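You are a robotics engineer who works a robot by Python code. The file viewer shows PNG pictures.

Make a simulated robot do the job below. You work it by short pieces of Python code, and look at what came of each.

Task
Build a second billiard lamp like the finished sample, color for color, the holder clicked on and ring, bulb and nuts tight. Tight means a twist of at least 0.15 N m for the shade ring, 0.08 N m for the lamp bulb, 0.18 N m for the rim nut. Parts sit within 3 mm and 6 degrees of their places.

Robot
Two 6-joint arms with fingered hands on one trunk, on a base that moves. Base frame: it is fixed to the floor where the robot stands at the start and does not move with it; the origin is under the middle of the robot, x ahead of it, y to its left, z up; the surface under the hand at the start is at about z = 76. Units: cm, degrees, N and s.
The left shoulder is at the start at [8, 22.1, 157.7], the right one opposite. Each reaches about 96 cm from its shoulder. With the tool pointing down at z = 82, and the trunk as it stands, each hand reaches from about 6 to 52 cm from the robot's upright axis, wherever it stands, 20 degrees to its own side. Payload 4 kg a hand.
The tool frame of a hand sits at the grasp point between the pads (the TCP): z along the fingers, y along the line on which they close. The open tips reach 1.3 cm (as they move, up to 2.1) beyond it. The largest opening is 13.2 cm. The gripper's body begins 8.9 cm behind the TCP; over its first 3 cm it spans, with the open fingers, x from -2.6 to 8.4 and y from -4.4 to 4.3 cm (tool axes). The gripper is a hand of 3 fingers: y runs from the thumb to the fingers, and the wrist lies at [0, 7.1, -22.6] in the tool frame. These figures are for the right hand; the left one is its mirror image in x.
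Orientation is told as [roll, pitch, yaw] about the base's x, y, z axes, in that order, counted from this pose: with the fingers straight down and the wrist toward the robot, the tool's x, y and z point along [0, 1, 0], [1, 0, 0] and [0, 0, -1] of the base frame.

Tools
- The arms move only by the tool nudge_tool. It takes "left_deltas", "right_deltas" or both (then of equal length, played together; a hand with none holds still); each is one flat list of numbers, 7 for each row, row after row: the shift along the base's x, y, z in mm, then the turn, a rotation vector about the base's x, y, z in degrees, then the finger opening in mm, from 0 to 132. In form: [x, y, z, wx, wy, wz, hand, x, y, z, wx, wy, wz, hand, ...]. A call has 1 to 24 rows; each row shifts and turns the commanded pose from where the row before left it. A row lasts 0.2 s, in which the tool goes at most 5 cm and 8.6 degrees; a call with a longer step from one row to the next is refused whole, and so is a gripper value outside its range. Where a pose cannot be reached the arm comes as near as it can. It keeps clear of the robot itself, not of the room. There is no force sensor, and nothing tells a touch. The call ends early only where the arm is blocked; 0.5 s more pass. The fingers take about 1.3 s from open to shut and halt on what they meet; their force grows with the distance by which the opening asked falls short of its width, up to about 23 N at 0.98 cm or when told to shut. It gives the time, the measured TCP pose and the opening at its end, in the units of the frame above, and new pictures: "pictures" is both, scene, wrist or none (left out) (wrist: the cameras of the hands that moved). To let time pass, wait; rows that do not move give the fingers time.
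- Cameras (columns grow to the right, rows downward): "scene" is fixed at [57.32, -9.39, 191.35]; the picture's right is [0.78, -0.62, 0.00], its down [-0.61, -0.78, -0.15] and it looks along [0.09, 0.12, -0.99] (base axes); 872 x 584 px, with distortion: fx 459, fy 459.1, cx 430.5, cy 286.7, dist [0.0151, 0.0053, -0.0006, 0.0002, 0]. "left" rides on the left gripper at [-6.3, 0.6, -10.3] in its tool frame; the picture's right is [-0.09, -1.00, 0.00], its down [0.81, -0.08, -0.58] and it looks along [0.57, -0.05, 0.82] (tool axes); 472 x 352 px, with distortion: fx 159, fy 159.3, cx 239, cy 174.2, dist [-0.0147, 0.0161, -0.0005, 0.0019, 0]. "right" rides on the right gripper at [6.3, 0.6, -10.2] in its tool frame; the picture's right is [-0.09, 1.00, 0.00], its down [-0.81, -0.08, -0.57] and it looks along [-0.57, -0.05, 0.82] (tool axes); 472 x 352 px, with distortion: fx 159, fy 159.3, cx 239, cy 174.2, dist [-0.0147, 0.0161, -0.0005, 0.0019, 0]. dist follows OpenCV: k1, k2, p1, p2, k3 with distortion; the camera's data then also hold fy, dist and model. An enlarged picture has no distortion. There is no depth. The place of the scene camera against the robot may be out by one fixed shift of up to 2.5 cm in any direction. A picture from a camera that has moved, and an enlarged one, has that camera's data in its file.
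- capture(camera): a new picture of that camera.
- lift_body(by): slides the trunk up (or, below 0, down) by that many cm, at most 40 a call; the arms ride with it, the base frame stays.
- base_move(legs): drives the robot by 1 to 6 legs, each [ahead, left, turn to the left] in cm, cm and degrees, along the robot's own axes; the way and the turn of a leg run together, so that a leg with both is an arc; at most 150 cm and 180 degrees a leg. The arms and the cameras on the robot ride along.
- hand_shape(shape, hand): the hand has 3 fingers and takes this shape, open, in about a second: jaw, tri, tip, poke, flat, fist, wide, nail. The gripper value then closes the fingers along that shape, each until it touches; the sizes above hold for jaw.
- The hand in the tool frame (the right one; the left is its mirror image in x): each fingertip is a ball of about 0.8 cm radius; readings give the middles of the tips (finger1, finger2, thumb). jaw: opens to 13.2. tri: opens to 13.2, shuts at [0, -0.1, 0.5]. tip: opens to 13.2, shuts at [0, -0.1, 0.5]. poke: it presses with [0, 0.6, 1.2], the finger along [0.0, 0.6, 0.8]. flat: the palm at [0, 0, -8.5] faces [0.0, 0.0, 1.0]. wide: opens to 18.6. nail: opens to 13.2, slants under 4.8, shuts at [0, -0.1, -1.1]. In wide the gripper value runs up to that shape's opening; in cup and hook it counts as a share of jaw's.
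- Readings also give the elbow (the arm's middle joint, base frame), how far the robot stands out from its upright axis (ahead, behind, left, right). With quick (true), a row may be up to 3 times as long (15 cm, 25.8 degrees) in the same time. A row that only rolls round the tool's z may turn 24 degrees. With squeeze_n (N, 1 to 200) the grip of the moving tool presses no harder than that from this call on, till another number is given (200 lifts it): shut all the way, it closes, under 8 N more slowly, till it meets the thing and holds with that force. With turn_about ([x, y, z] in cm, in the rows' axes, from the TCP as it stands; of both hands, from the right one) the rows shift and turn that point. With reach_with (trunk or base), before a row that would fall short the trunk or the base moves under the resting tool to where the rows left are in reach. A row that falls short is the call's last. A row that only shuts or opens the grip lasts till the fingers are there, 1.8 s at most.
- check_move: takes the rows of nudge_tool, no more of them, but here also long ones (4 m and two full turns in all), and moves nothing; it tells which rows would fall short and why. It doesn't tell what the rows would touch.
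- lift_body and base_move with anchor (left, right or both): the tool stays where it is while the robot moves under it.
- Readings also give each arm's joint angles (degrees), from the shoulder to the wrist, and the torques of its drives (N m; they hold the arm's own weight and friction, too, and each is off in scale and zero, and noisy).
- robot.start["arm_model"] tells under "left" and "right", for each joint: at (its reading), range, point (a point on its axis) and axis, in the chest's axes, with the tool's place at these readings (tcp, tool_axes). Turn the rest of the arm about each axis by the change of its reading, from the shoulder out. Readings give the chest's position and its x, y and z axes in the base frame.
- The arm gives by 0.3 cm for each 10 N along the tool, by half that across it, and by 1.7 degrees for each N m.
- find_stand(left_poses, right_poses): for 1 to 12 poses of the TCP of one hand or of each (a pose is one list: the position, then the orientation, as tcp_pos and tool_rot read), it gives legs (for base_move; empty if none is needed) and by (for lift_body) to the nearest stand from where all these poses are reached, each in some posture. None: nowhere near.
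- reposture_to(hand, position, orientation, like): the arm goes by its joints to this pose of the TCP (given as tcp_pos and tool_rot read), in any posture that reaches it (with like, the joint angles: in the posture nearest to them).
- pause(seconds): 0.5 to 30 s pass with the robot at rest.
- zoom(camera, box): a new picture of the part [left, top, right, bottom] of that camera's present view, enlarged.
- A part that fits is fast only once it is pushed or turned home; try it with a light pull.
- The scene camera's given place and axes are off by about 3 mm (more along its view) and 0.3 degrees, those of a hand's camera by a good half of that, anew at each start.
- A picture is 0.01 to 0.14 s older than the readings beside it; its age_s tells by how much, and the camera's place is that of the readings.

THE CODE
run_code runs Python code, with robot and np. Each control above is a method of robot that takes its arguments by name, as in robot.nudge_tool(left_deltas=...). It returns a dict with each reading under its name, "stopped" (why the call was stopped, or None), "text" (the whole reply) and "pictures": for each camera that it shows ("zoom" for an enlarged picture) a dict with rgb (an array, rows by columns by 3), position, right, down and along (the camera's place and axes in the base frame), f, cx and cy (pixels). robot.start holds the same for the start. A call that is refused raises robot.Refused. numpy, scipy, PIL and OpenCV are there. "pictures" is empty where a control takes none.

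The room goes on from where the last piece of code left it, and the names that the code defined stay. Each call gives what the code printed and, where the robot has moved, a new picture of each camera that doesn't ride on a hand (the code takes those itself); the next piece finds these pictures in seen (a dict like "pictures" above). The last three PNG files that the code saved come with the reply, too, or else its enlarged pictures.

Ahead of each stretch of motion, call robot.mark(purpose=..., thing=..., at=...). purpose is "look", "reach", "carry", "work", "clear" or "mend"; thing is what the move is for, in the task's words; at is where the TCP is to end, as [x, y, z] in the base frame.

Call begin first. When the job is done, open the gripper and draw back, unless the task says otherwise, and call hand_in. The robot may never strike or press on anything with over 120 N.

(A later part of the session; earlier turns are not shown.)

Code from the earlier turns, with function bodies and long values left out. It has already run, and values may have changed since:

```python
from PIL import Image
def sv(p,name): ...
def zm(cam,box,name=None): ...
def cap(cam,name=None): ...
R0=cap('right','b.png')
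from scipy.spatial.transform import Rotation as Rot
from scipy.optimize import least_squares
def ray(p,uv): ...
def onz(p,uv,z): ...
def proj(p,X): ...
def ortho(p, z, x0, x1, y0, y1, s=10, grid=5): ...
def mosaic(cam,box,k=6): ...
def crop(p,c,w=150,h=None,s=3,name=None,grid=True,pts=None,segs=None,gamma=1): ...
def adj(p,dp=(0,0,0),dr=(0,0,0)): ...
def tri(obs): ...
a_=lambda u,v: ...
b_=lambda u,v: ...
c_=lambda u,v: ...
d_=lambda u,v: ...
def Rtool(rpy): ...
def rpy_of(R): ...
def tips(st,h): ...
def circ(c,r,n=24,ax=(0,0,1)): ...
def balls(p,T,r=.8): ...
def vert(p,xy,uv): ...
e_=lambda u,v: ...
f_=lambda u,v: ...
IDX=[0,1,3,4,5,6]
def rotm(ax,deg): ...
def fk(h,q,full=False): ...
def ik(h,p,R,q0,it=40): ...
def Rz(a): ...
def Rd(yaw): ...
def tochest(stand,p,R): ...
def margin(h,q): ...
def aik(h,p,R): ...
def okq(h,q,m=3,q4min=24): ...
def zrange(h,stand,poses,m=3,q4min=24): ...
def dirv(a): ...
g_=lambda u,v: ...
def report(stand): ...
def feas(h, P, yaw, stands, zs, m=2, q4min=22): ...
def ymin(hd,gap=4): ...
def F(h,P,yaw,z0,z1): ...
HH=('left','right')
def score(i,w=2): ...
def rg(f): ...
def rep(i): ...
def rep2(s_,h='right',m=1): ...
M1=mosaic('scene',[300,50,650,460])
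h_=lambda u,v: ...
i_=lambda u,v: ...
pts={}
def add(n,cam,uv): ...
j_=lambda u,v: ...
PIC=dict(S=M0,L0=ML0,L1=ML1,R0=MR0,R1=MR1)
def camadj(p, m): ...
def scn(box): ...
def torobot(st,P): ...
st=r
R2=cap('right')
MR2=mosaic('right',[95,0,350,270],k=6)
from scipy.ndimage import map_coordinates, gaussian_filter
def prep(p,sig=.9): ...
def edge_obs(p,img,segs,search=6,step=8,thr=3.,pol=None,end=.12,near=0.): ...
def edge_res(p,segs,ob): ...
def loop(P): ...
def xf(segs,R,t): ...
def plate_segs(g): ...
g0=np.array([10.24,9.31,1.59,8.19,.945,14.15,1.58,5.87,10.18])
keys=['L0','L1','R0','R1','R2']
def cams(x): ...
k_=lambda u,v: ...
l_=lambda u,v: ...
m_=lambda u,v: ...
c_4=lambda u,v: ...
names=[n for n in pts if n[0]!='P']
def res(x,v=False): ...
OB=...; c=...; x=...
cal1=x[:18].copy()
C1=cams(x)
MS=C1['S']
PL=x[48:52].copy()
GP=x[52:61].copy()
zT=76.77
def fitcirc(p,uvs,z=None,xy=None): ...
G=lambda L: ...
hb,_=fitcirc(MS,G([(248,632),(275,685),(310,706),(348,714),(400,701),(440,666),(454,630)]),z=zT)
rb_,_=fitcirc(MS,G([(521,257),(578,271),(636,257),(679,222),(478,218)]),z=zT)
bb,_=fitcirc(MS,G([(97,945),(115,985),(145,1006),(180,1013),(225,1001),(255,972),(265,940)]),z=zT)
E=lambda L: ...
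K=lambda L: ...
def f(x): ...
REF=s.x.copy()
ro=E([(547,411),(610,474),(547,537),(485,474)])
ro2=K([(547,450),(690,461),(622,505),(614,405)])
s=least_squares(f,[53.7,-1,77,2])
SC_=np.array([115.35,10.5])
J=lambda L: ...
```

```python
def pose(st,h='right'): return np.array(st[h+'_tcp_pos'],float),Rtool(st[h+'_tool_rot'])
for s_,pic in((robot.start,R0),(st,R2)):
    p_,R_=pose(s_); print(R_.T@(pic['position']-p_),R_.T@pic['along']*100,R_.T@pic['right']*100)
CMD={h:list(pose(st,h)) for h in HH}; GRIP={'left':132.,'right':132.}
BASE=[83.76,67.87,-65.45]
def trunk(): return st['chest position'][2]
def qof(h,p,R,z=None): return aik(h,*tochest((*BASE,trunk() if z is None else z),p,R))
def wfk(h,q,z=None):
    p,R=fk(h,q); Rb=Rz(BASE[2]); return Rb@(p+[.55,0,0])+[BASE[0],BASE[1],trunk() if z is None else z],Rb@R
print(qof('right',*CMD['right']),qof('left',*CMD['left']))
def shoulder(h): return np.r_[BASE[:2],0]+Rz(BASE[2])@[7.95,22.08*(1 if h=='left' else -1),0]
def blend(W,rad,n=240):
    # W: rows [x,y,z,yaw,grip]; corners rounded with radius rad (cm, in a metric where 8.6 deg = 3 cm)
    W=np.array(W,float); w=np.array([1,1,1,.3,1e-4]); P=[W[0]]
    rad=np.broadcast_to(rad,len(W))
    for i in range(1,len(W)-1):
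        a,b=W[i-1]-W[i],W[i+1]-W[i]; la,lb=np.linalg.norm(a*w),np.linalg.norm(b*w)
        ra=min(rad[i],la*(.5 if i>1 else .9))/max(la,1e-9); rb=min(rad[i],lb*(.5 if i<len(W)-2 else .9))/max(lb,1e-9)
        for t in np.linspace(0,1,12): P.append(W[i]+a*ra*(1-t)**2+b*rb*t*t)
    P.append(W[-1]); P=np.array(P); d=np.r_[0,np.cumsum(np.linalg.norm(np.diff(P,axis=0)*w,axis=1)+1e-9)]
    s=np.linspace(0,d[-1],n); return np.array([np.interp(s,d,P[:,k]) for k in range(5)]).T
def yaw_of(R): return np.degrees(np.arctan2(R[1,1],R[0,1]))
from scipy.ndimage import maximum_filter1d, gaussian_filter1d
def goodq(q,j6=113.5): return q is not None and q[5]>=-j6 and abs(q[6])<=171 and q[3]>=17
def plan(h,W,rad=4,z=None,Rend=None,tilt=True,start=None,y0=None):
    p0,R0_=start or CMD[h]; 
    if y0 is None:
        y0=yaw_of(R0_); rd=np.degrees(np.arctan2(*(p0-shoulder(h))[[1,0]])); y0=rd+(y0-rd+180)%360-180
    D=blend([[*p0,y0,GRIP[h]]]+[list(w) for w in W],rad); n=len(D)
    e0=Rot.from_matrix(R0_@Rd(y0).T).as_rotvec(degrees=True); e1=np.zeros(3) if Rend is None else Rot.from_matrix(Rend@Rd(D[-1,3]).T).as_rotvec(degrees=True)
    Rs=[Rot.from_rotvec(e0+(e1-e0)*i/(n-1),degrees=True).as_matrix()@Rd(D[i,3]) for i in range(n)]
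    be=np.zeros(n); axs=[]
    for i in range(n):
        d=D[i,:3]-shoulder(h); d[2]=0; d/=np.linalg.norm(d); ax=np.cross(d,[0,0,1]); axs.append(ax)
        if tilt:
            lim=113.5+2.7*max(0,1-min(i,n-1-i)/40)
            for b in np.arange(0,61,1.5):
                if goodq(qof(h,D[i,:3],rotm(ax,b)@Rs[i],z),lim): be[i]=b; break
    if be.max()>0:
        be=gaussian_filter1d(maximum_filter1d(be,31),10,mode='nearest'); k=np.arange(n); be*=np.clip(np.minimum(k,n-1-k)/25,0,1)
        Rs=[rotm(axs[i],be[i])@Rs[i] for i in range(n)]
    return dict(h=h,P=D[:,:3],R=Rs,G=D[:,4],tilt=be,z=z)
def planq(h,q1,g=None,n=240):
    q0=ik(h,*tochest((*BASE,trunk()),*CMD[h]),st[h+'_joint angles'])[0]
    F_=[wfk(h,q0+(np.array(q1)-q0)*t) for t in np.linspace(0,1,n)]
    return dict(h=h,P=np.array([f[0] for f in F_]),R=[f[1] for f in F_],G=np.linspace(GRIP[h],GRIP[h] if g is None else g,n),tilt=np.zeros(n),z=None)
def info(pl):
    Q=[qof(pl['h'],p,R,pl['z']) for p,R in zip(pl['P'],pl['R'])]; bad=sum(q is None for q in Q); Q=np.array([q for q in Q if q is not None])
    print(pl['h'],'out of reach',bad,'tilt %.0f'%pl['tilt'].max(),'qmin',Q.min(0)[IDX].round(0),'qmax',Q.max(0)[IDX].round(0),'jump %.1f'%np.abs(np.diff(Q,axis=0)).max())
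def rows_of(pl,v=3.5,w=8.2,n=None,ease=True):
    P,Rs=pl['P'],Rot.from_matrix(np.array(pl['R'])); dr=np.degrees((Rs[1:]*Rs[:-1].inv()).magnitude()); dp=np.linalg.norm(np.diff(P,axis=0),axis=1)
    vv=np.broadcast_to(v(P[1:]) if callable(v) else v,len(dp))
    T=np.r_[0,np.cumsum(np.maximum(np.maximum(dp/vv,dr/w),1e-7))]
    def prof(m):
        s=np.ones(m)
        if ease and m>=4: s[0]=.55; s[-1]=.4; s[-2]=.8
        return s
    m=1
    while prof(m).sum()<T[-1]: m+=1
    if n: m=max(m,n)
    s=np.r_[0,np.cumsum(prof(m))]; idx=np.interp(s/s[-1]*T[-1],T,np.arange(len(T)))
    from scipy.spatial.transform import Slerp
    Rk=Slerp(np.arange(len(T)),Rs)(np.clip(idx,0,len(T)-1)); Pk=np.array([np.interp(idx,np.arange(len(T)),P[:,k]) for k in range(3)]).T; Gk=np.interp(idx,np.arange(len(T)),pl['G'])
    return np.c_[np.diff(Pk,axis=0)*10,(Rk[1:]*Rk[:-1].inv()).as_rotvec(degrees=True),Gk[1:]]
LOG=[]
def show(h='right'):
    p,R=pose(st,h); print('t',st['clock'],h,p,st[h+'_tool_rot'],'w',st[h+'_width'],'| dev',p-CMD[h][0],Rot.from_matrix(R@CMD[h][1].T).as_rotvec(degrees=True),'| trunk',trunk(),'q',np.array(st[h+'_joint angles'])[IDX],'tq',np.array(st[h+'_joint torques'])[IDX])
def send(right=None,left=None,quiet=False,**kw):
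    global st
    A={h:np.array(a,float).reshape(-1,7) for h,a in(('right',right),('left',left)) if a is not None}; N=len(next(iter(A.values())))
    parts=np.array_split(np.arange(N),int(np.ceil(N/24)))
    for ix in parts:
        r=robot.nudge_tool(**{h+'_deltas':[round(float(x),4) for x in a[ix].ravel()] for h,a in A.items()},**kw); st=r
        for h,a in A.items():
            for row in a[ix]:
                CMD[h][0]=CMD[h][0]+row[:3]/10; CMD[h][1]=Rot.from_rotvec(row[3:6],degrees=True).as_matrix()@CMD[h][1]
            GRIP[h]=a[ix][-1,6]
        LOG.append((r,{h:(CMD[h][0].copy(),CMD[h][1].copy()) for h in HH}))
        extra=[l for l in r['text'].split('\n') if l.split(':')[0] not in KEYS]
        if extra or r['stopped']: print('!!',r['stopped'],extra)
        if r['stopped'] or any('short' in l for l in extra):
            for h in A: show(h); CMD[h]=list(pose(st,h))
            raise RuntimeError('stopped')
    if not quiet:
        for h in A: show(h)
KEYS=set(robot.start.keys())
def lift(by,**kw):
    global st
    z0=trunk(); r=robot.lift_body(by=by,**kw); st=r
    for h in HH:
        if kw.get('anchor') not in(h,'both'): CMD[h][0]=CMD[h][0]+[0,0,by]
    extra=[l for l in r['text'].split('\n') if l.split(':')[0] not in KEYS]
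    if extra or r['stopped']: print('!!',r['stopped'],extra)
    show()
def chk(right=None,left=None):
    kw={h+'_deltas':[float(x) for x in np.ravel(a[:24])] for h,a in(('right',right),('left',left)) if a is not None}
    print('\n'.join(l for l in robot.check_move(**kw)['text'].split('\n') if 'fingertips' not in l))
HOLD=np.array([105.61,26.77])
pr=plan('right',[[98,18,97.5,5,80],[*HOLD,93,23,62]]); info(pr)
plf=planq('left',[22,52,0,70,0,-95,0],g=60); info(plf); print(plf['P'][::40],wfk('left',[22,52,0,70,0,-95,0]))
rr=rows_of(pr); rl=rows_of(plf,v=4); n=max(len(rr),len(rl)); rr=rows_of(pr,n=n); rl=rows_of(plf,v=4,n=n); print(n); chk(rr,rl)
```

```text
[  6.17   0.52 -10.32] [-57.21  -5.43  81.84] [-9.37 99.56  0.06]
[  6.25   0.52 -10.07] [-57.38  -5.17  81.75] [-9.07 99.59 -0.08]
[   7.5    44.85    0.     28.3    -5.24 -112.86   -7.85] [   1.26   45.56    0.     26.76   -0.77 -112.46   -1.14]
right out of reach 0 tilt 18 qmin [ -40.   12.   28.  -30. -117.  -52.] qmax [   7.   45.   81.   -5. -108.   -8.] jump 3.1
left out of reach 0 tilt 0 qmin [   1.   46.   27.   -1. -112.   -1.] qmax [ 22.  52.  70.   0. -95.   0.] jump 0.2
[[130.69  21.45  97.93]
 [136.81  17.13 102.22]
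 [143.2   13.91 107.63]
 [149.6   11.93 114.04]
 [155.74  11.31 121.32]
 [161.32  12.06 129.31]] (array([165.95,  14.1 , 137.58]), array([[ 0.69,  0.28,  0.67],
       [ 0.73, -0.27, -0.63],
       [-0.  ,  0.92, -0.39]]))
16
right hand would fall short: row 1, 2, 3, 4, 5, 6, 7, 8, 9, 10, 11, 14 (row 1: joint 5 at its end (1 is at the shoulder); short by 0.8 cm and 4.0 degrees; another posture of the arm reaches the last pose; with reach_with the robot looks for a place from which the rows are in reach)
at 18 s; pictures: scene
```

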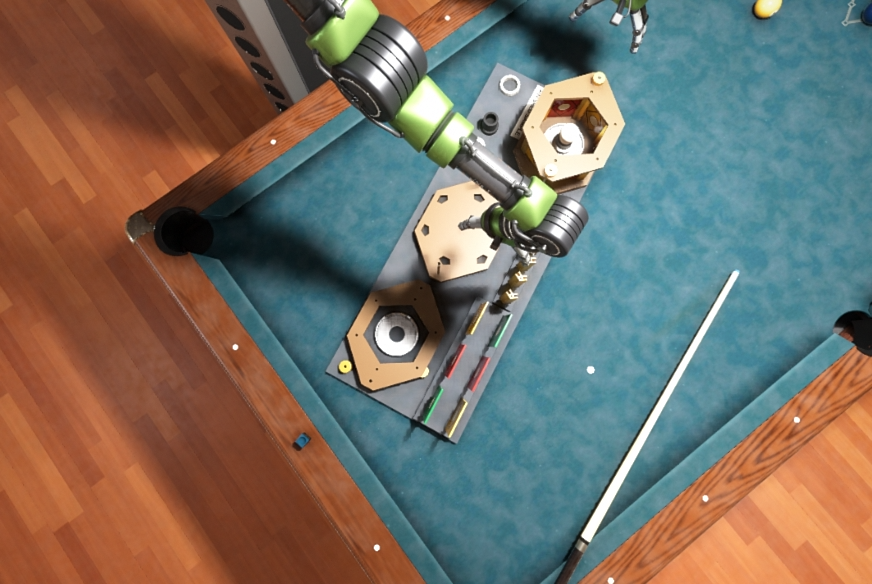

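```python
OFF=np.array([.55,0,0.])
def tochest(stand,p,R):
    x,y,hd,z=stand; Rb=Rz(hd)@rotm((0,1,0),.3); return Rb.T@(np.array(p,float)-[x,y,z])-OFF,Rb.T@R
def wfk(h,q,z=None):
    p,R=fk(h,q); Rb=Rz(BASE[2])@rotm((0,1,0),.3); return Rb@(p+OFF)+[BASE[0],BASE[1],trunk() if z is None else z],Rb@R
for h in HH:
    p_,R_=wfk(h,st[h+'_joint angles']); d=Rz(BASE[2]).T@(pose(st,h)[0]-p_); print(d,Rz(BASE[2]).T@Rot.from_matrix(pose(st,h)[1]@R_.T).as_rotvec(degrees=True))
OFF=OFF+d*[1,0,1]
print(qof('right',*CMD['right']),ik('right',*tochest((*BASE,trunk()),*CMD['right']),st['right_joint angles']))
def plan_j(h,W,z=None,n=240,zmin=None,ypow=1):
    # joint-space line to one pose
    p0,R0_=CMD[h]; q0=qof(h,p0,R0_,z); q1=qof(h,W[:3],Rd(W[3]),z); ts=np.linspace(0,1,n)
    F_=[wfk(h,q0+(q1-q0)*t,z) for t in ts]
    dp0=p0-F_[0][0]; dp1=np.array(W[:3])-F_[-1][0]
    r0=Rot.from_matrix(R0_@F_[0][1].T).as_rotvec(); r1=Rot.from_matrix(Rd(W[3])@F_[-1][1].T).as_rotvec()
    P=np.array([f[0]+dp0*(1-t)+dp1*t for f,t in zip(F_,ts)]); Rs=[Rot.from_rotvec(r0*(1-t)+r1*t).as_matrix()@f[1] for f,t in zip(F_,ts)]
    return dict(h=h,P=P,R=Rs,G=np.linspace(GRIP[h],W[4],n),tilt=np.array([np.degrees(np.arccos(-R[2,2])) for R in Rs]),z=z)
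pr=plan_j('right',[*HOLD,93,28,62]); info(pr); print(np.c_[pr['P'],pr['tilt']][::24])
rr=rows_of(pr); n=max(len(rr),len(rl)); rr=rows_of(pr,n=n); rl=rows_of(plf,v=4,n=n); print(n); chk(rr,rl)
```

```text
[ 0.59  0.12 -0.12] [-0.06  0.21  0.09]
[ 0.58  0.2  -0.11] [-0.01  0.25  0.1 ]
[   7.55   42.39    0.     33.79   -5.35 -115.59   -8.19] (array([   7.58,   42.29,    0.  ,   33.91,   -5.45, -115.96,   -8.26]), np.float64(0.001451481079289355))
right out of reach 0 tilt 3 qmin [ -40.   19.   34.  -32. -116.  -56.] qmax [   8.   42.   64.   -5. -107.   -8.] jump 0.2
[[ 81.85  -0.24  98.01   0.2 ]
 [ 85.61   1.4   97.15   0.98]
 [ 89.15   3.4   96.36   1.91]
 [ 92.42   5.71  95.66   2.59]
 [ 95.39   8.3   95.03   3.01]
 [ 98.01  11.13  94.48   3.17]
 [100.29  14.13  94.01   3.06]
 [102.18  17.26  93.63   2.68]
 [103.71  20.47  93.33   2.03]
 [104.85  23.7   93.12   1.12]]
16
every row is in reach
at 18 s; pictures: scene
```

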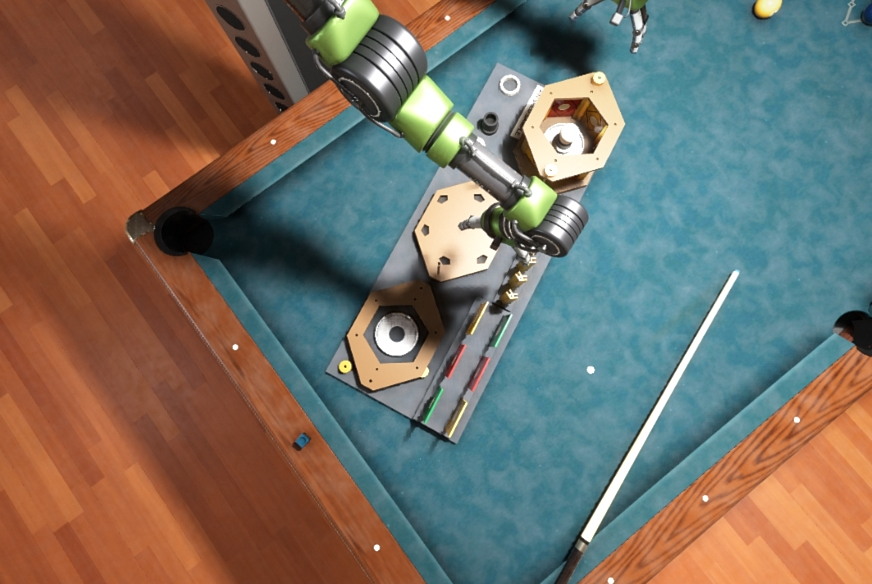

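```python
pr=plan_j('right',[*HOLD,94,28,62]); rr=rows_of(pr,n=16)
robot.mark(purpose='reach',thing='holder',at=[*HOLD,79.5])
send(rr,rl)
lift(-6.5)
R3=cap('right'); Image.fromarray(R3['rgb']).resize((944,704),Image.BICUBIC).save('a.png')
print(st['text'])
```

```text
!! None ["left joints allow a turn about the tool's z of: [170.0, -170.0]", "right joints allow a turn about the tool's z of: [10.0, -110.0]"]
t 22.0 right [105.65  26.84  94.08] [0.1, 0.0, 28.1] w 6.2 | dev [0.04 0.07 0.08] [0.09 0.05 0.1 ] | trunk 157.75 q [ -40.2   18.3   67.1  -33.  -108.7  -57.5] tq [-0.66 14.11  7.42 -0.1  -0.46  0.04]
t 22.0 left [165.86  14.48 137.66] [-0.1, -67.4, -43.2] w 5.93 | dev [-0.09  0.38  0.08] [-0.1  -0.18  0.16] | trunk 157.75 q [ 21.9  51.   73.    0.  -96.3   0.1] tq [ 1.47 22.25  6.5  -0.23  0.69  0.11]
t 23.4 right [105.6   26.97  87.7 ] [0.0, 0.1, 28.1] w 6.2 | dev [-0.01  0.2   0.2 ] [-0.05  0.09  0.1 ] | trunk 151.23 q [ -40.2   18.1   67.3  -33.  -108.8  -57.5] tq [-1.58 14.88  7.07  0.01 -0.26  0.12]
clock: 23.4
left_tcp_pos: [165.93, 14.45, 131.12]
left_tool_rot: [-0.1, -67.4, -43.3]
left_width: 5.96
left_shape: jaw
left_fingertips: [[-1.17, 3.86, 0.48], [1.16, 3.82, 0.48], [0.02, -3.87, 0.39]]
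left_joint angles: [21.9, 51.0, 0.0, 73.1, 0.0, -96.4, 0.1]
left_joint torques: [1.71, 22.26, 0.33, 5.92, -0.22, 0.85, 0.12]
left_elbow: [130.2, 47.89, 130.61]
right_tcp_pos: [105.6, 26.97, 87.7]
right_tool_rot: [0.0, 0.1, 28.1]
right_width: 6.2
right_shape: jaw
right_fingertips: [[1.19, 3.94, 0.5], [-1.13, 3.94, 0.48], [0.02, -3.99, 0.38]]
right_joint angles: [-40.2, 18.1, 0.0, 67.3, -33.0, -108.8, -57.5]
right_joint torques: [-1.58, 14.88, -0.13, 7.07, 0.01, -0.26, 0.12]
right_elbow: [81.1, 44.9, 116.86]
trunk travel left (down, up): [-76.5, 7.5]
robot x, y, heading: [83.76, 67.87, -65.6]
stands out: [86.3, 29.0, 55.1, 32.0]
chest position: [84.18, 67.43, 151.23]
chest axes: [[0.4175, -0.9087, -0.0029], [0.9087, 0.4175, -0.0013], [0.0024, -0.0021, 1.0]]
at 23 s; pictures: scene, a.png
```

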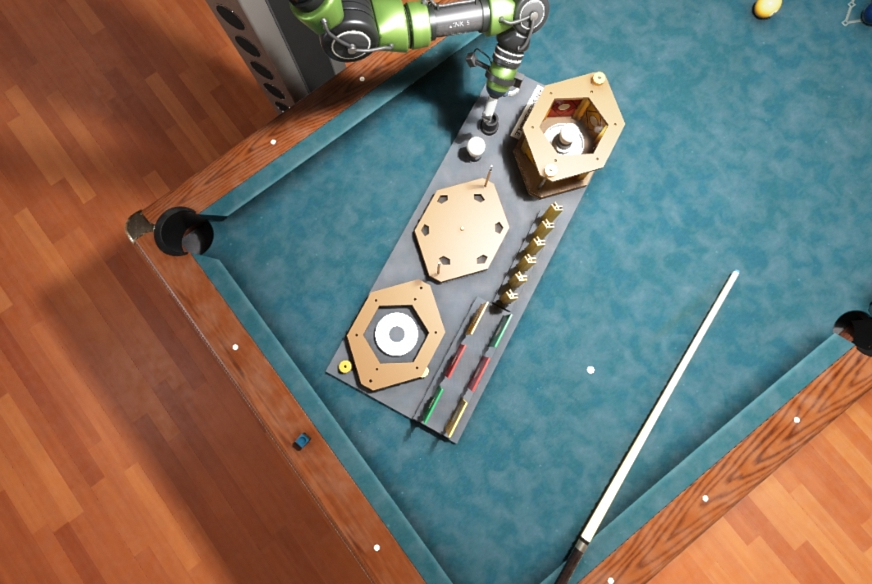

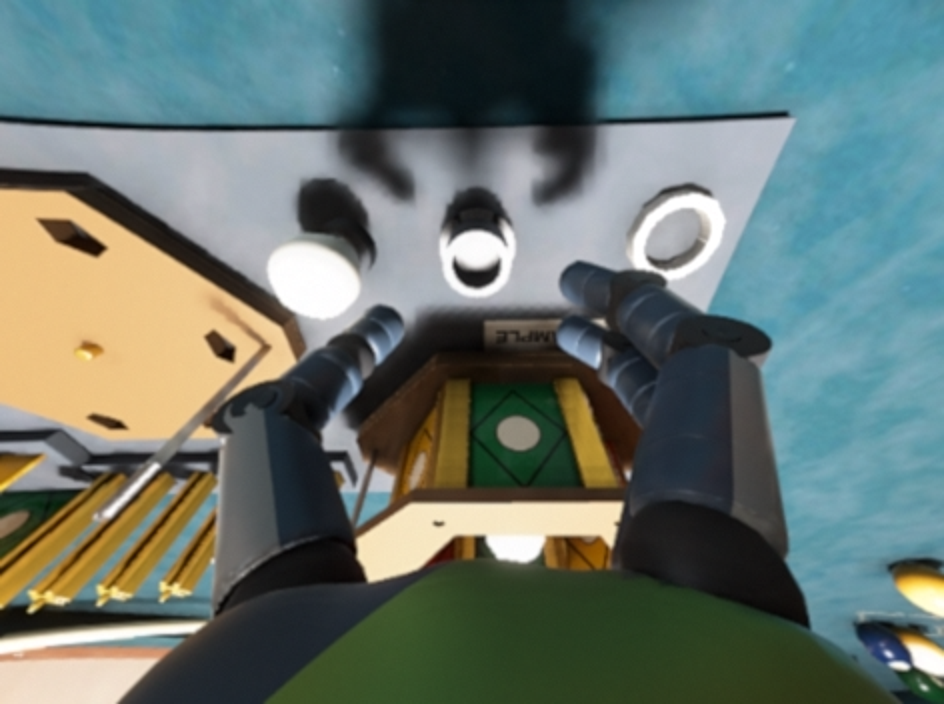

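```python
KEYS|={"left joints allow a turn about the tool's z of","right joints allow a turn about the tool's z of"}
def hand(box,k=6,h='right'): return camadj(mosaic(h,box,k),cal1[12:18] if h=='right' else cal1[6:12])
H3=hand([120,80,380,300])
sg=circ([*HOLD,zT],2.4)+circ([*HOLD,77.8],2.4)+circ([*HOLD,81],1.9)+circ([*HOLD,81],1.38)+circ([116.96,32.19,zT],2.75)+circ([116.96,32.19,77.8],2.75)+circ([116.96,32.19,77.8],1.96)+circ([97.7,23.22,zT],1.93)+balls(H3,[np.array([97.7,23.22,81.75])],2.26)+balls(H3,tips(st,'right'))
crop(H3,(780,330),780,300,s=1,name='a.png',segs=sg); crop(H3,(830,980),450,330,s=1.2,name='b.png',gamma=.7)
p=scn([440,20,585,117]); crop(p,(400,292),300,292,s=1.7,name='c.png',gamma=.7,segs=balls(p,tips(st,'right')));
```

```text
at 23 s; pictures: a.png, b.png, c.png
```

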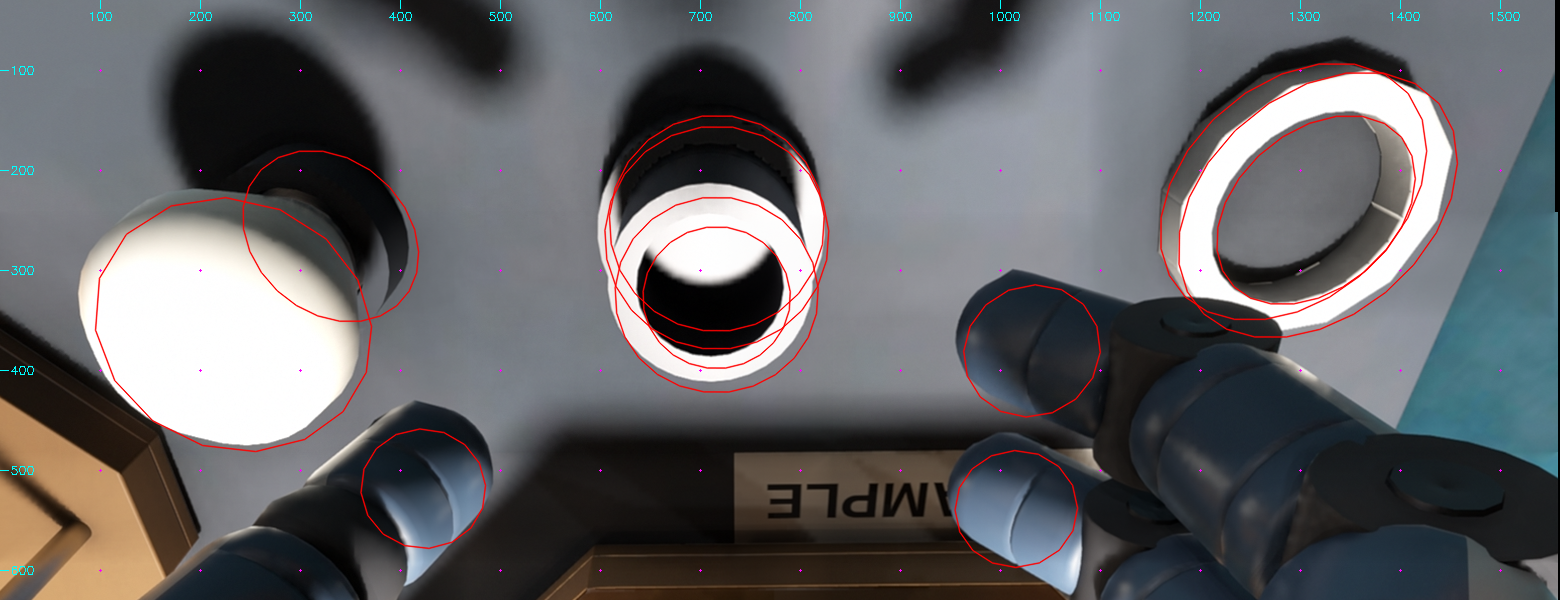

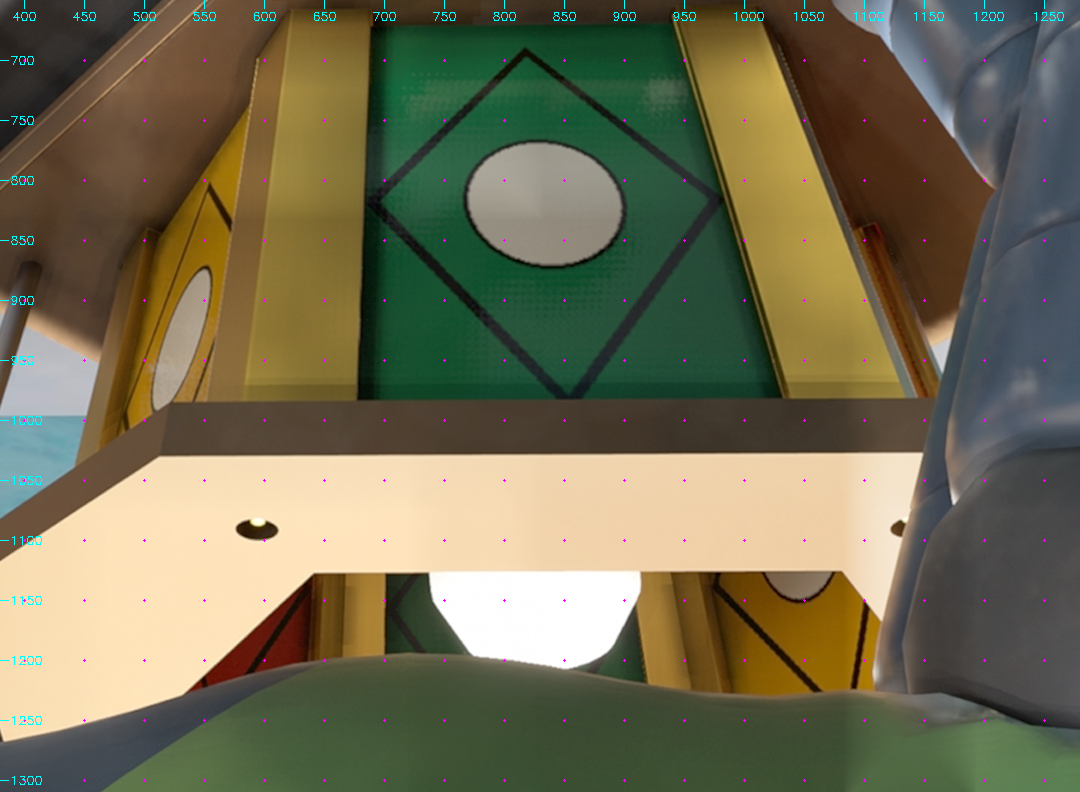

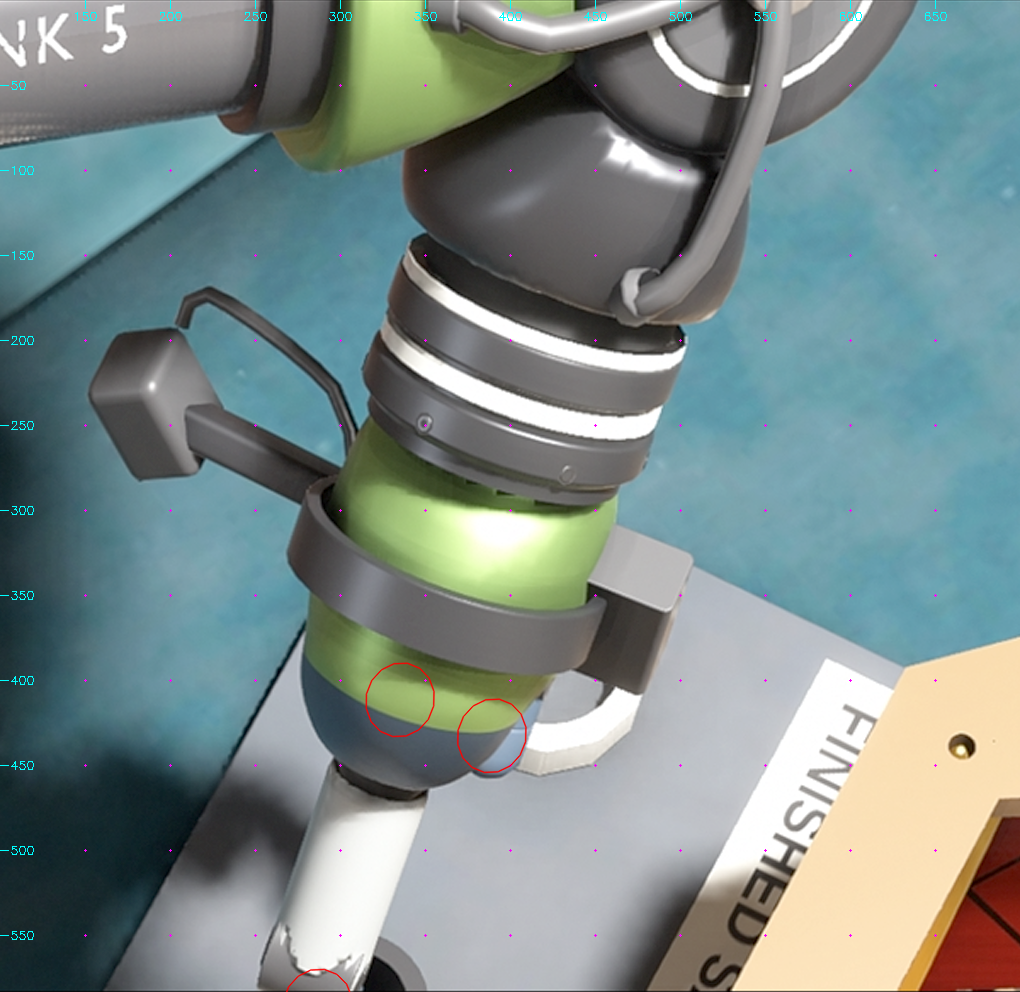

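```python
MR3=mosaic('right',[0,45,410,235],k=6)
def ngon(c,r,n,a0): 
    t=np.radians(a0+360/n*np.arange(n)); return loop(np.array(c)+r*np.c_[np.cos(t),np.sin(t),0*t])
def arc(c,r,a0,a1,n=12):
    t=np.radians(np.linspace(a0,a1,n+1)); P=np.array(c)+r*np.c_[np.cos(t),np.sin(t),0*t]; return list(zip(P[:-1],P[1:]))
PIC['R3']=MR3; keys=['L0','L1','R0','R1','R2','R3']
crop(camadj(MR3,cal1[12:18]),(600,570),600,570,s=1,name='a.png',segs=xf(plate_segs(GP),Rz(PL[3]),PL[:3]))
crop(MR3,(2250,250),200,200,s=2,name='b.png')
P=onz(MS,G([(588,27),(647,42),(689,81),(704,137),(687,190),(643,231),(584,246),(525,231),(483,191),(468,136),(485,81),(529,42)]),77.8); d=P-P.mean(0); print(np.degrees(np.arctan2(d[:,1],d[:,0]))%30)
```

```text
[19.2  19.59 21.22 21.03 21.17 19.52 19.21 19.81 21.15 21.48 20.64 19.74]
at 23 s; pictures: a.png, b.png
```

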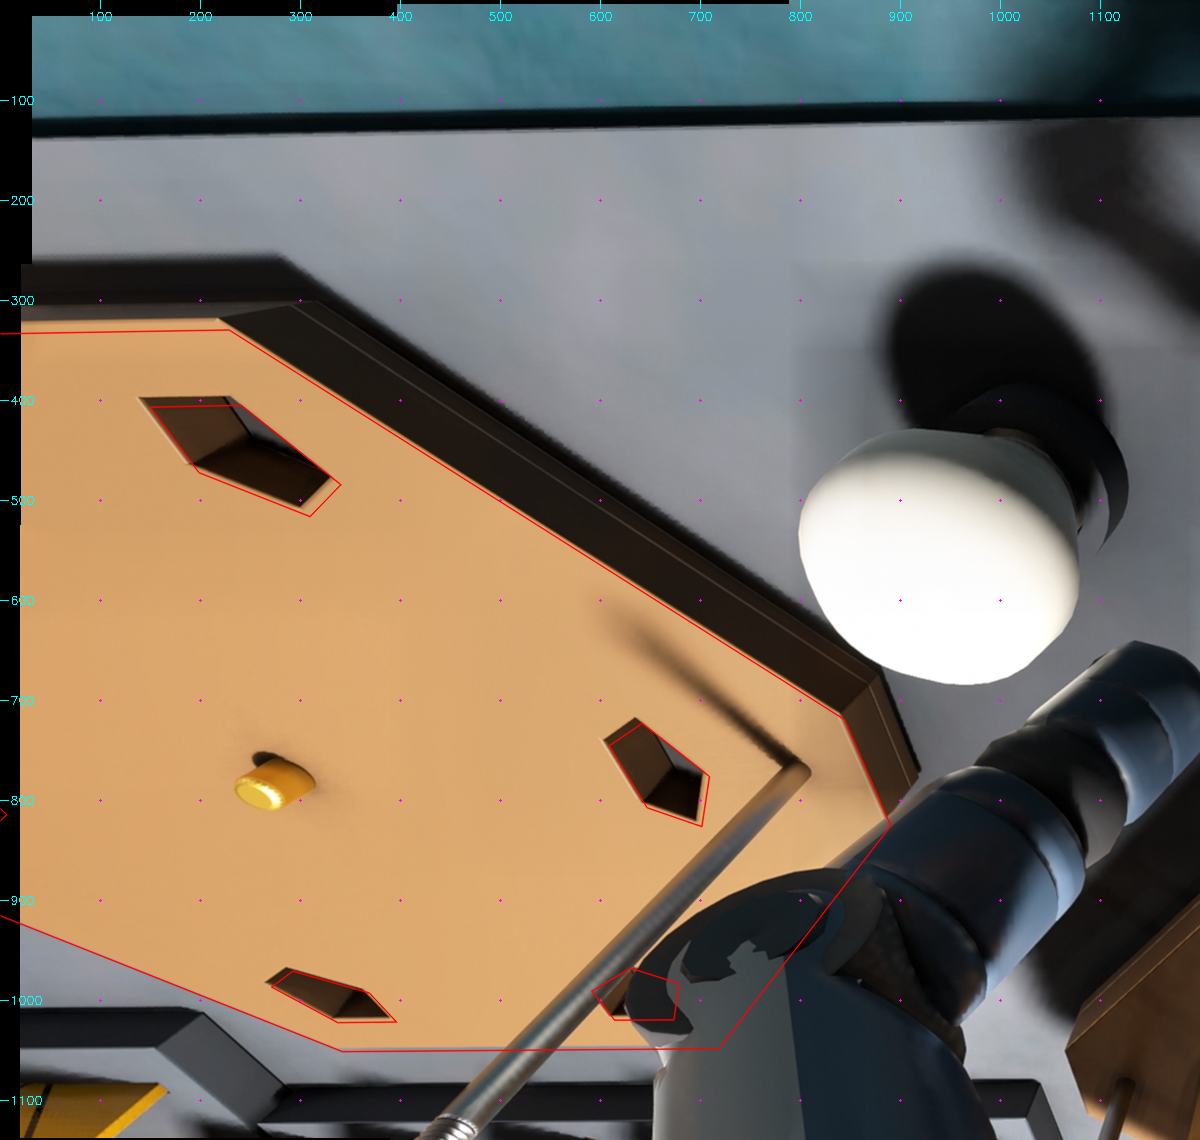

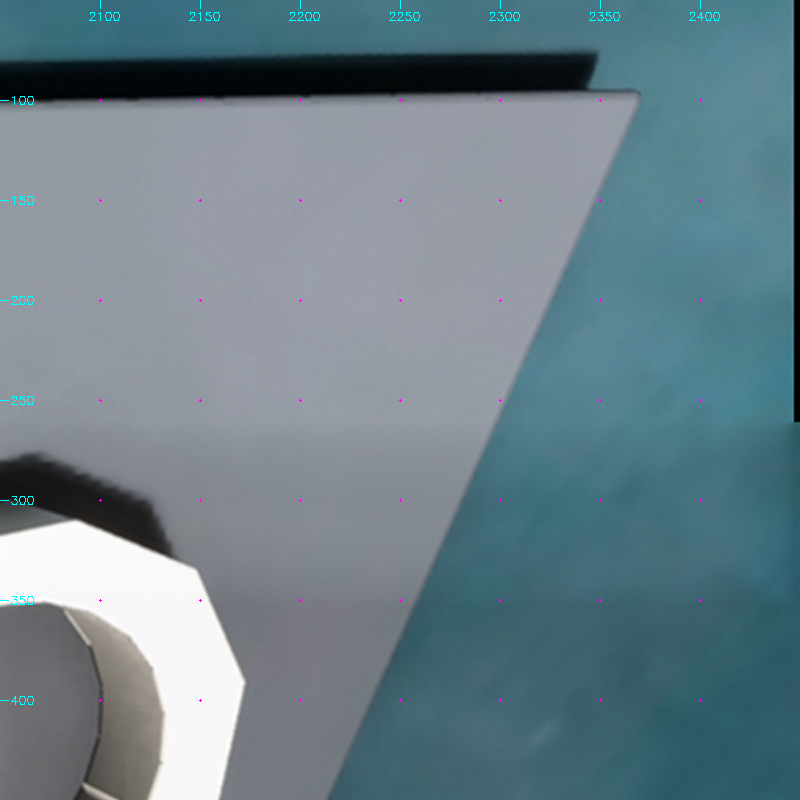

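```python
add('T2','R3',(2369.5,96.5)); add('stud','R3',(258,795))
NK=len(keys); o0=18+6*NK
def round_segs(y):
    hx,hy,hz,hr,hb,rx,ry,rz,rr_,ra,rb=y
    return circ([hx,hy,hz],hr,16)+circ([hx,hy,hz],hb,16)+ngon([rx,ry,rz],rr_,12,ra)
def res(x,v=False):
    c=cams(x); o=[]; X=x[o0+24:].reshape(-1,3)
    for n,P in zip(names,X):
        e=np.concatenate([(proj(c[k],P)-uv)/(.8 if k=='S' else 1.2) for k,uv in pts[n]]); o+=list(e)
    for g,s in(('G',.04),('R',.03),('T',.03),('Q',.03)):
        z=X[[n[0]==g for n in names],2]; o+=list((z-z.mean())/s)
    S=xf(plate_segs(x[o0+4:o0+13]),Rz(x[o0+3]),x[o0:o0+3])+round_segs(x[o0+13:o0+24])
    for k in OB:
        e=edge_res(c[k],S,OB[k]); o+=list(e/1.5)
        if v: print(k,len(e),np.median(np.abs(e)))
    return np.r_[o,x[:3]/1.5,x[3:6]/.2,x[6:9]/.15,x[9:12]/.17,x[12:15]/.15,x[15:18]/.17,x[18:o0]/np.tile([.06]*3+[.1]*3,NK),(x[o0+23]-1.96)]
xo=x.copy()
x=np.r_[xo[:48],np.zeros(6),xo[48:61],105.61,26.77,81,1.9,1.38,116.96,32.19,77.8,2.75,20.3,1.96,xo[61:]]
for srch in(18,8,4):
    c=cams(x); S=xf(plate_segs(x[o0+4:o0+13]),Rz(x[o0+3]),x[o0:o0+3])+round_segs(x[o0+13:o0+24])
    OB={k:edge_obs(c[k],prep(PIC[k]),S if k in('S','R3') else S[:38],srch if k=='R3' else 4,step=14) for k in('S','L0','R1','R2','R3')}
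    s=least_squares(res,x,loss='soft_l1',max_nfev=10); x=s.x
res(x,True); print(x[:o0].reshape(-1,6),x[o0:o0+24]); print(np.sqrt(np.diag(np.linalg.inv(s.jac.T@s.jac)))[np.r_[:18,o0:o0+4]])
cal1=x[:18].copy(); C1=cams(x); MS=C1['S']; PL=x[o0:o0+4].copy(); GP=x[o0+4:o0+13].copy(); X=dict(zip(names,x[o0+24:].reshape(-1,3))); RND=x[o0+13:o0+24].copy()
for n in('T2','G0','Q0','rodB','stud','nut1','R84'): print(n,X[n])
crop(C1['R3'],(1500,550),780,300,s=1,name='a.png',segs=round_segs(RND)+balls(C1['R3'],tips(st,'right')));
```

```text
S 187 0.2730305858733289
L0 77 0.38371846951625815
R1 101 0.17419945341815438
R2 195 0.39822724687902583
R3 210 0.2220022163742669
[[-0.05 -0.66 -1.49 -0.04  0.24 -0.  ]
 [ 0.11 -0.06  0.33 -0.16  0.16 -0.04]
 [-0.03  0.13 -0.21 -0.03 -0.13 -0.02]
 [-0.03  0.03 -0.02  0.1   0.04  0.06]
 [-0.01 -0.03 -0.   -0.02  0.03 -0.02]
 [ 0.   -0.01  0.   -0.   -0.01  0.05]
 [-0.02  0.01 -0.    0.1   0.06 -0.08]
 [ 0.05  0.01  0.05  0.01 -0.04 -0.02]
 [ 0.02 -0.02 -0.01 -0.01 -0.05  0.02]] [ 82.25   9.46  78.9   23.55  10.24   9.33   1.55   8.23   0.93  14.21   1.58   5.89  10.21 105.46  26.82  80.96   1.93   1.38 116.78  32.11  77.96
   2.72  19.6    1.96]
[0.16 0.2  0.25 0.1  0.08 0.07 0.1  0.13 0.22 0.21 0.18 0.13 0.05 0.13 0.18 0.07 0.08 0.08 0.05 0.06 0.22 0.07]
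T2 [118.78  39.5   76.7 ]
G0 [ 46.68 -20.65  86.64]
Q0 [ 78.54 -11.28  88.14]
rodB [70.72  4.41 91.25]
stud [82.27  9.44 79.73]
nut1 [39.1   0.55 78.02]
R84 [54.84 10.8  79.13]
at 23 s; pictures: a.png
```

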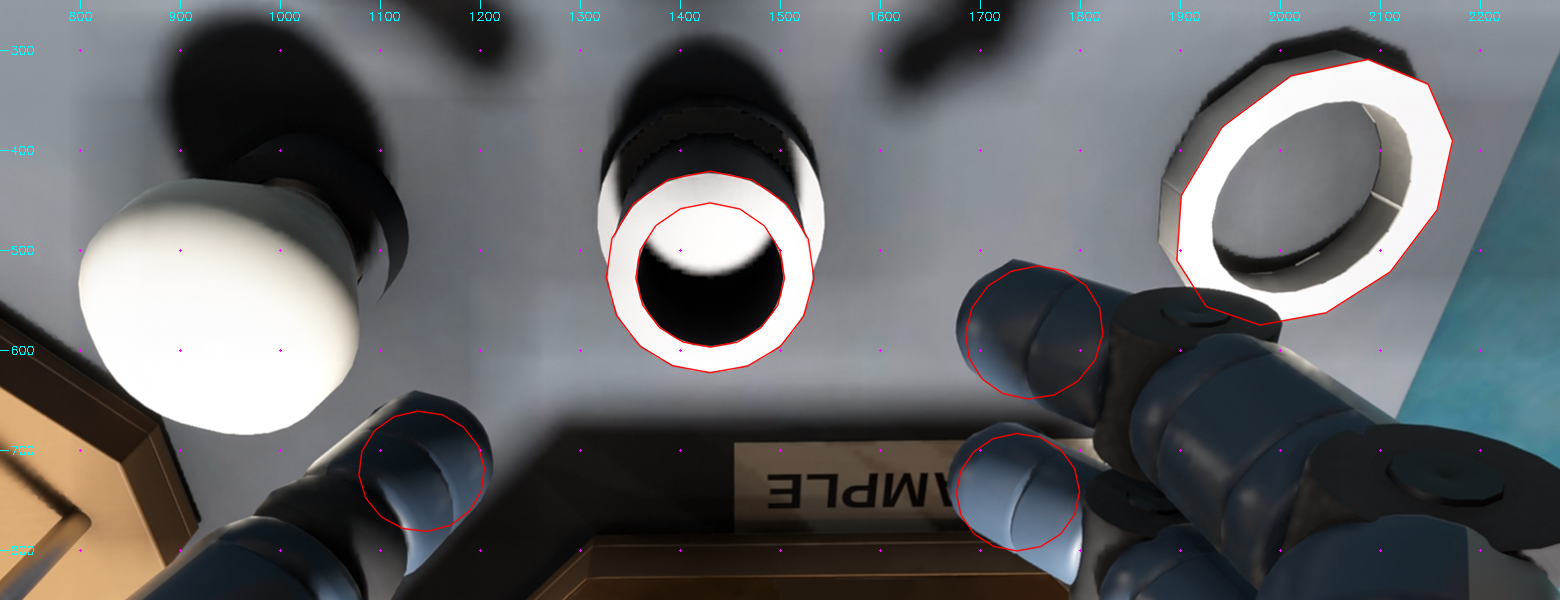

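```python
MNT=[]
def logm(s_,pic):
    p_,R_=pose(s_); MNT.append((R_.T@(pic['position']-p_),R_.T@np.array([pic['right'],pic['down'],pic['along']]).T))
logm(robot.start,R0); logm(st,R3)
MNT.append((np.array([6.25,.52,-10.07]),MNT[0][1])); MNT.append((np.array([6.3,.6,-10.2]),MNT[1][1]))
def mount():
    return np.mean([m[0] for m in MNT],0),Rot.from_matrix([m[1] for m in MNT]).mean().as_matrix()
def tcp_of(pic):
    mp,mR=mount(); C=np.array([pic['right'],pic['down'],pic['along']]).T; R=C@mR.T; return pic['position']-R@mp,R
print(mount()[0],tcp_of(R3)[0],pose(st)[0],CMD['right'][0])
def setcmd(h='right'):
    pass
CMD['right'][0]=CMD['right'][0]+[0.0,0.12,0.12]
HOLD=RND[:2].copy(); yh=28
t=np.r_[HOLD,79.45]-.135*dirv(yh)
pl=plan('right',[[t[0],t[1],84,yh,56],[*t,yh,52]],tilt=False); info(pl)
send(rows_of(pl,v=2.2))
send([[0,0,0,0,0,0,44],[0,0,0,0,0,0,37],[0,0,0,0,0,0,20]],squeeze_n=200)
print(st['right_fingertips'])
H4=hand([160,110,330,260]); crop(H4,(510,450),510,450,s=1,name='a.png',segs=circ([*HOLD,80.96],1.93)+balls(H4,tips(st,'right')));
```

```text
[  6.26   0.54 -10.2 ] [105.56  27.04  87.69] [105.6   26.97  87.7 ] [105.61  26.77  87.5 ]
right out of reach 0 tilt 0 qmin [ -40.   18.   44.  -33. -109.  -57.] qmax [-40.  24.  67. -31. -94. -48.] jump 0.1
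t 24.9 right [105.26  26.85  79.38] [0.2, 0.0, 28.0] w 5.18 | dev [-0.08  0.09 -0.07] [0.18 0.09 0.  ] | trunk 151.23 q [-39.9  23.8  44.2 -31.2 -93.9 -48.2] tq [-1.18 15.57  6.06 -0.06 -0.33  0.11]
t 26.5 right [105.26  26.85  79.39] [0.2, 0.0, 28.0] w 3.26 | dev [-0.08  0.09 -0.06] [0.18 0.09 0.  ] | trunk 151.23 q [-39.9  23.8  44.3 -31.2 -93.9 -48.3] tq [-1.13 14.78  6.53 -0.02 -0.49  0.04]
[[1.17, 2.34, 0.46], [-1.2, 2.33, 0.54], [0.01, -2.41, 0.31]]
at 26 s; pictures: scene, a.png
```

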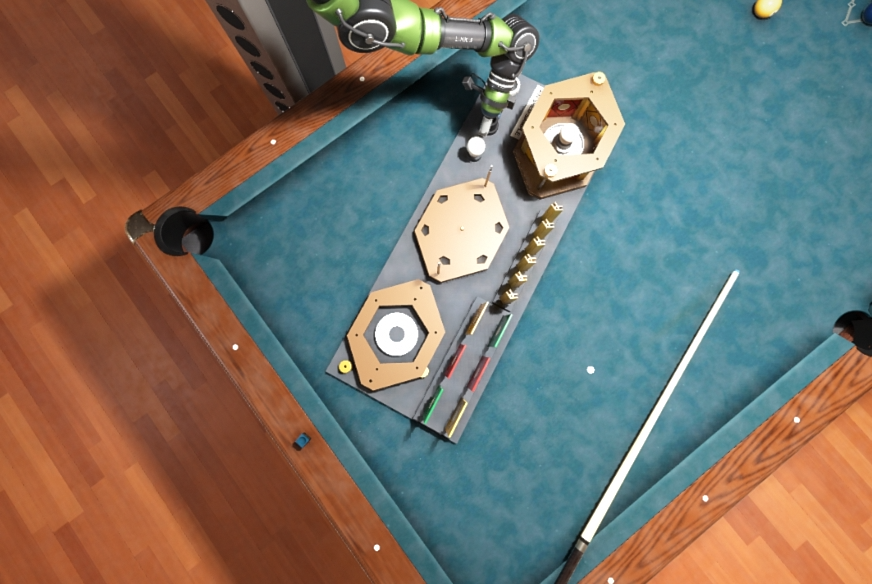

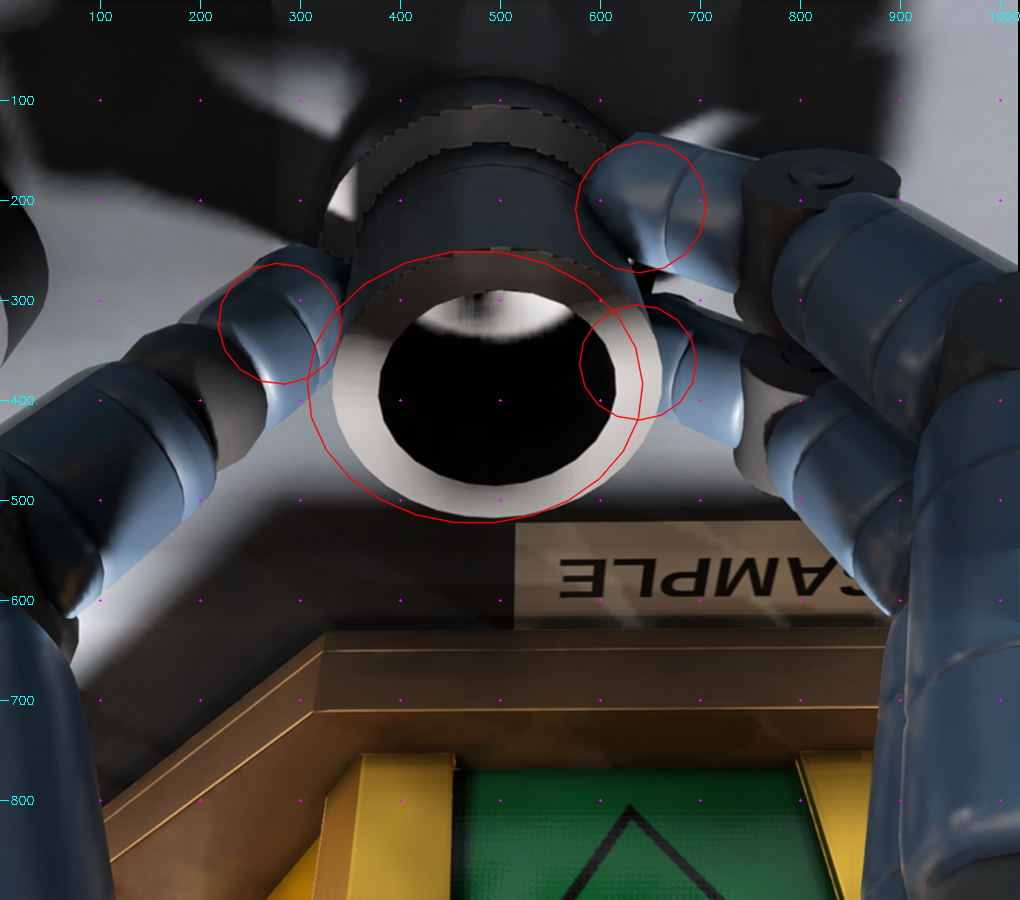

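```python
def fitpose(p,segs,R0_,t0,sig,srch=(14,6,3),step=10,pol=None,thr=2.5,extra=None,verbose=True,near=0.):
    # sig: prior sigmas [x,y,z cm, rx,ry,rz deg] in the object's initial frame
    x=np.zeros(6); sig=np.array(sig,float); ps=p if isinstance(p,list) else [p]; sgs=segs if isinstance(p,list) else [segs]
    def PS(x): return R0_@Rot.from_rotvec(x[3:],degrees=True).as_matrix(),t0+R0_@x[:3]
    for s_ in srch:
        R,t=PS(x); obs=[edge_obs(q,prep(q),xf(sg,R,t),s_,step=step,pol=pol,thr=thr,near=near) for q,sg in zip(ps,sgs)]
        def f(x):
            R,t=PS(x); return np.concatenate([edge_res(q,xf(sg,R,t),ob) for q,sg,ob in zip(ps,sgs,obs)]+[x/sig])
        s=least_squares(f,x,loss='cauchy',f_scale=max(1.,s_/4)); x=s.x
    e=s.fun[:-6]; sd=np.sqrt(np.diag(np.linalg.inv(s.jac.T@s.jac+1e-9*np.eye(6))))
    if verbose: print(' fit',x,'sd',sd,'n',len(e),'med %.2f'%np.median(np.abs(e)),'inl %.2f'%np.mean(np.abs(e)<1.5))
    return PS(x)
def Hm(a): return circ([0,0,4.22],1.93,16)+circ([0,0,4.22],1.38,16)+arc([0,0,0],2.42,a-50,a+50,8)+arc([0,0,1.0],2.42,a-45,a+45,8)+arc([0,0,1.0],1.93,a-50,a+50,8)+arc([0,0,2.2],1.38,a+140,a+220,5)
zT=76.72
crop(H4,(500,290),230,250,s=2.2,name='a.png',gamma=.55,segs=xf(Hm(90),Rz(28),np.r_[HOLD,zT]+.25*dirv(28)),grid=False)
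crop(C1['R3'],(1430,480),150,160,s=3.3,name='b.png',gamma=.5,segs=xf(Hm(90),Rz(28),np.r_[HOLD,zT]),grid=False);
```

```text
at 26 s; pictures: a.png, b.png
```

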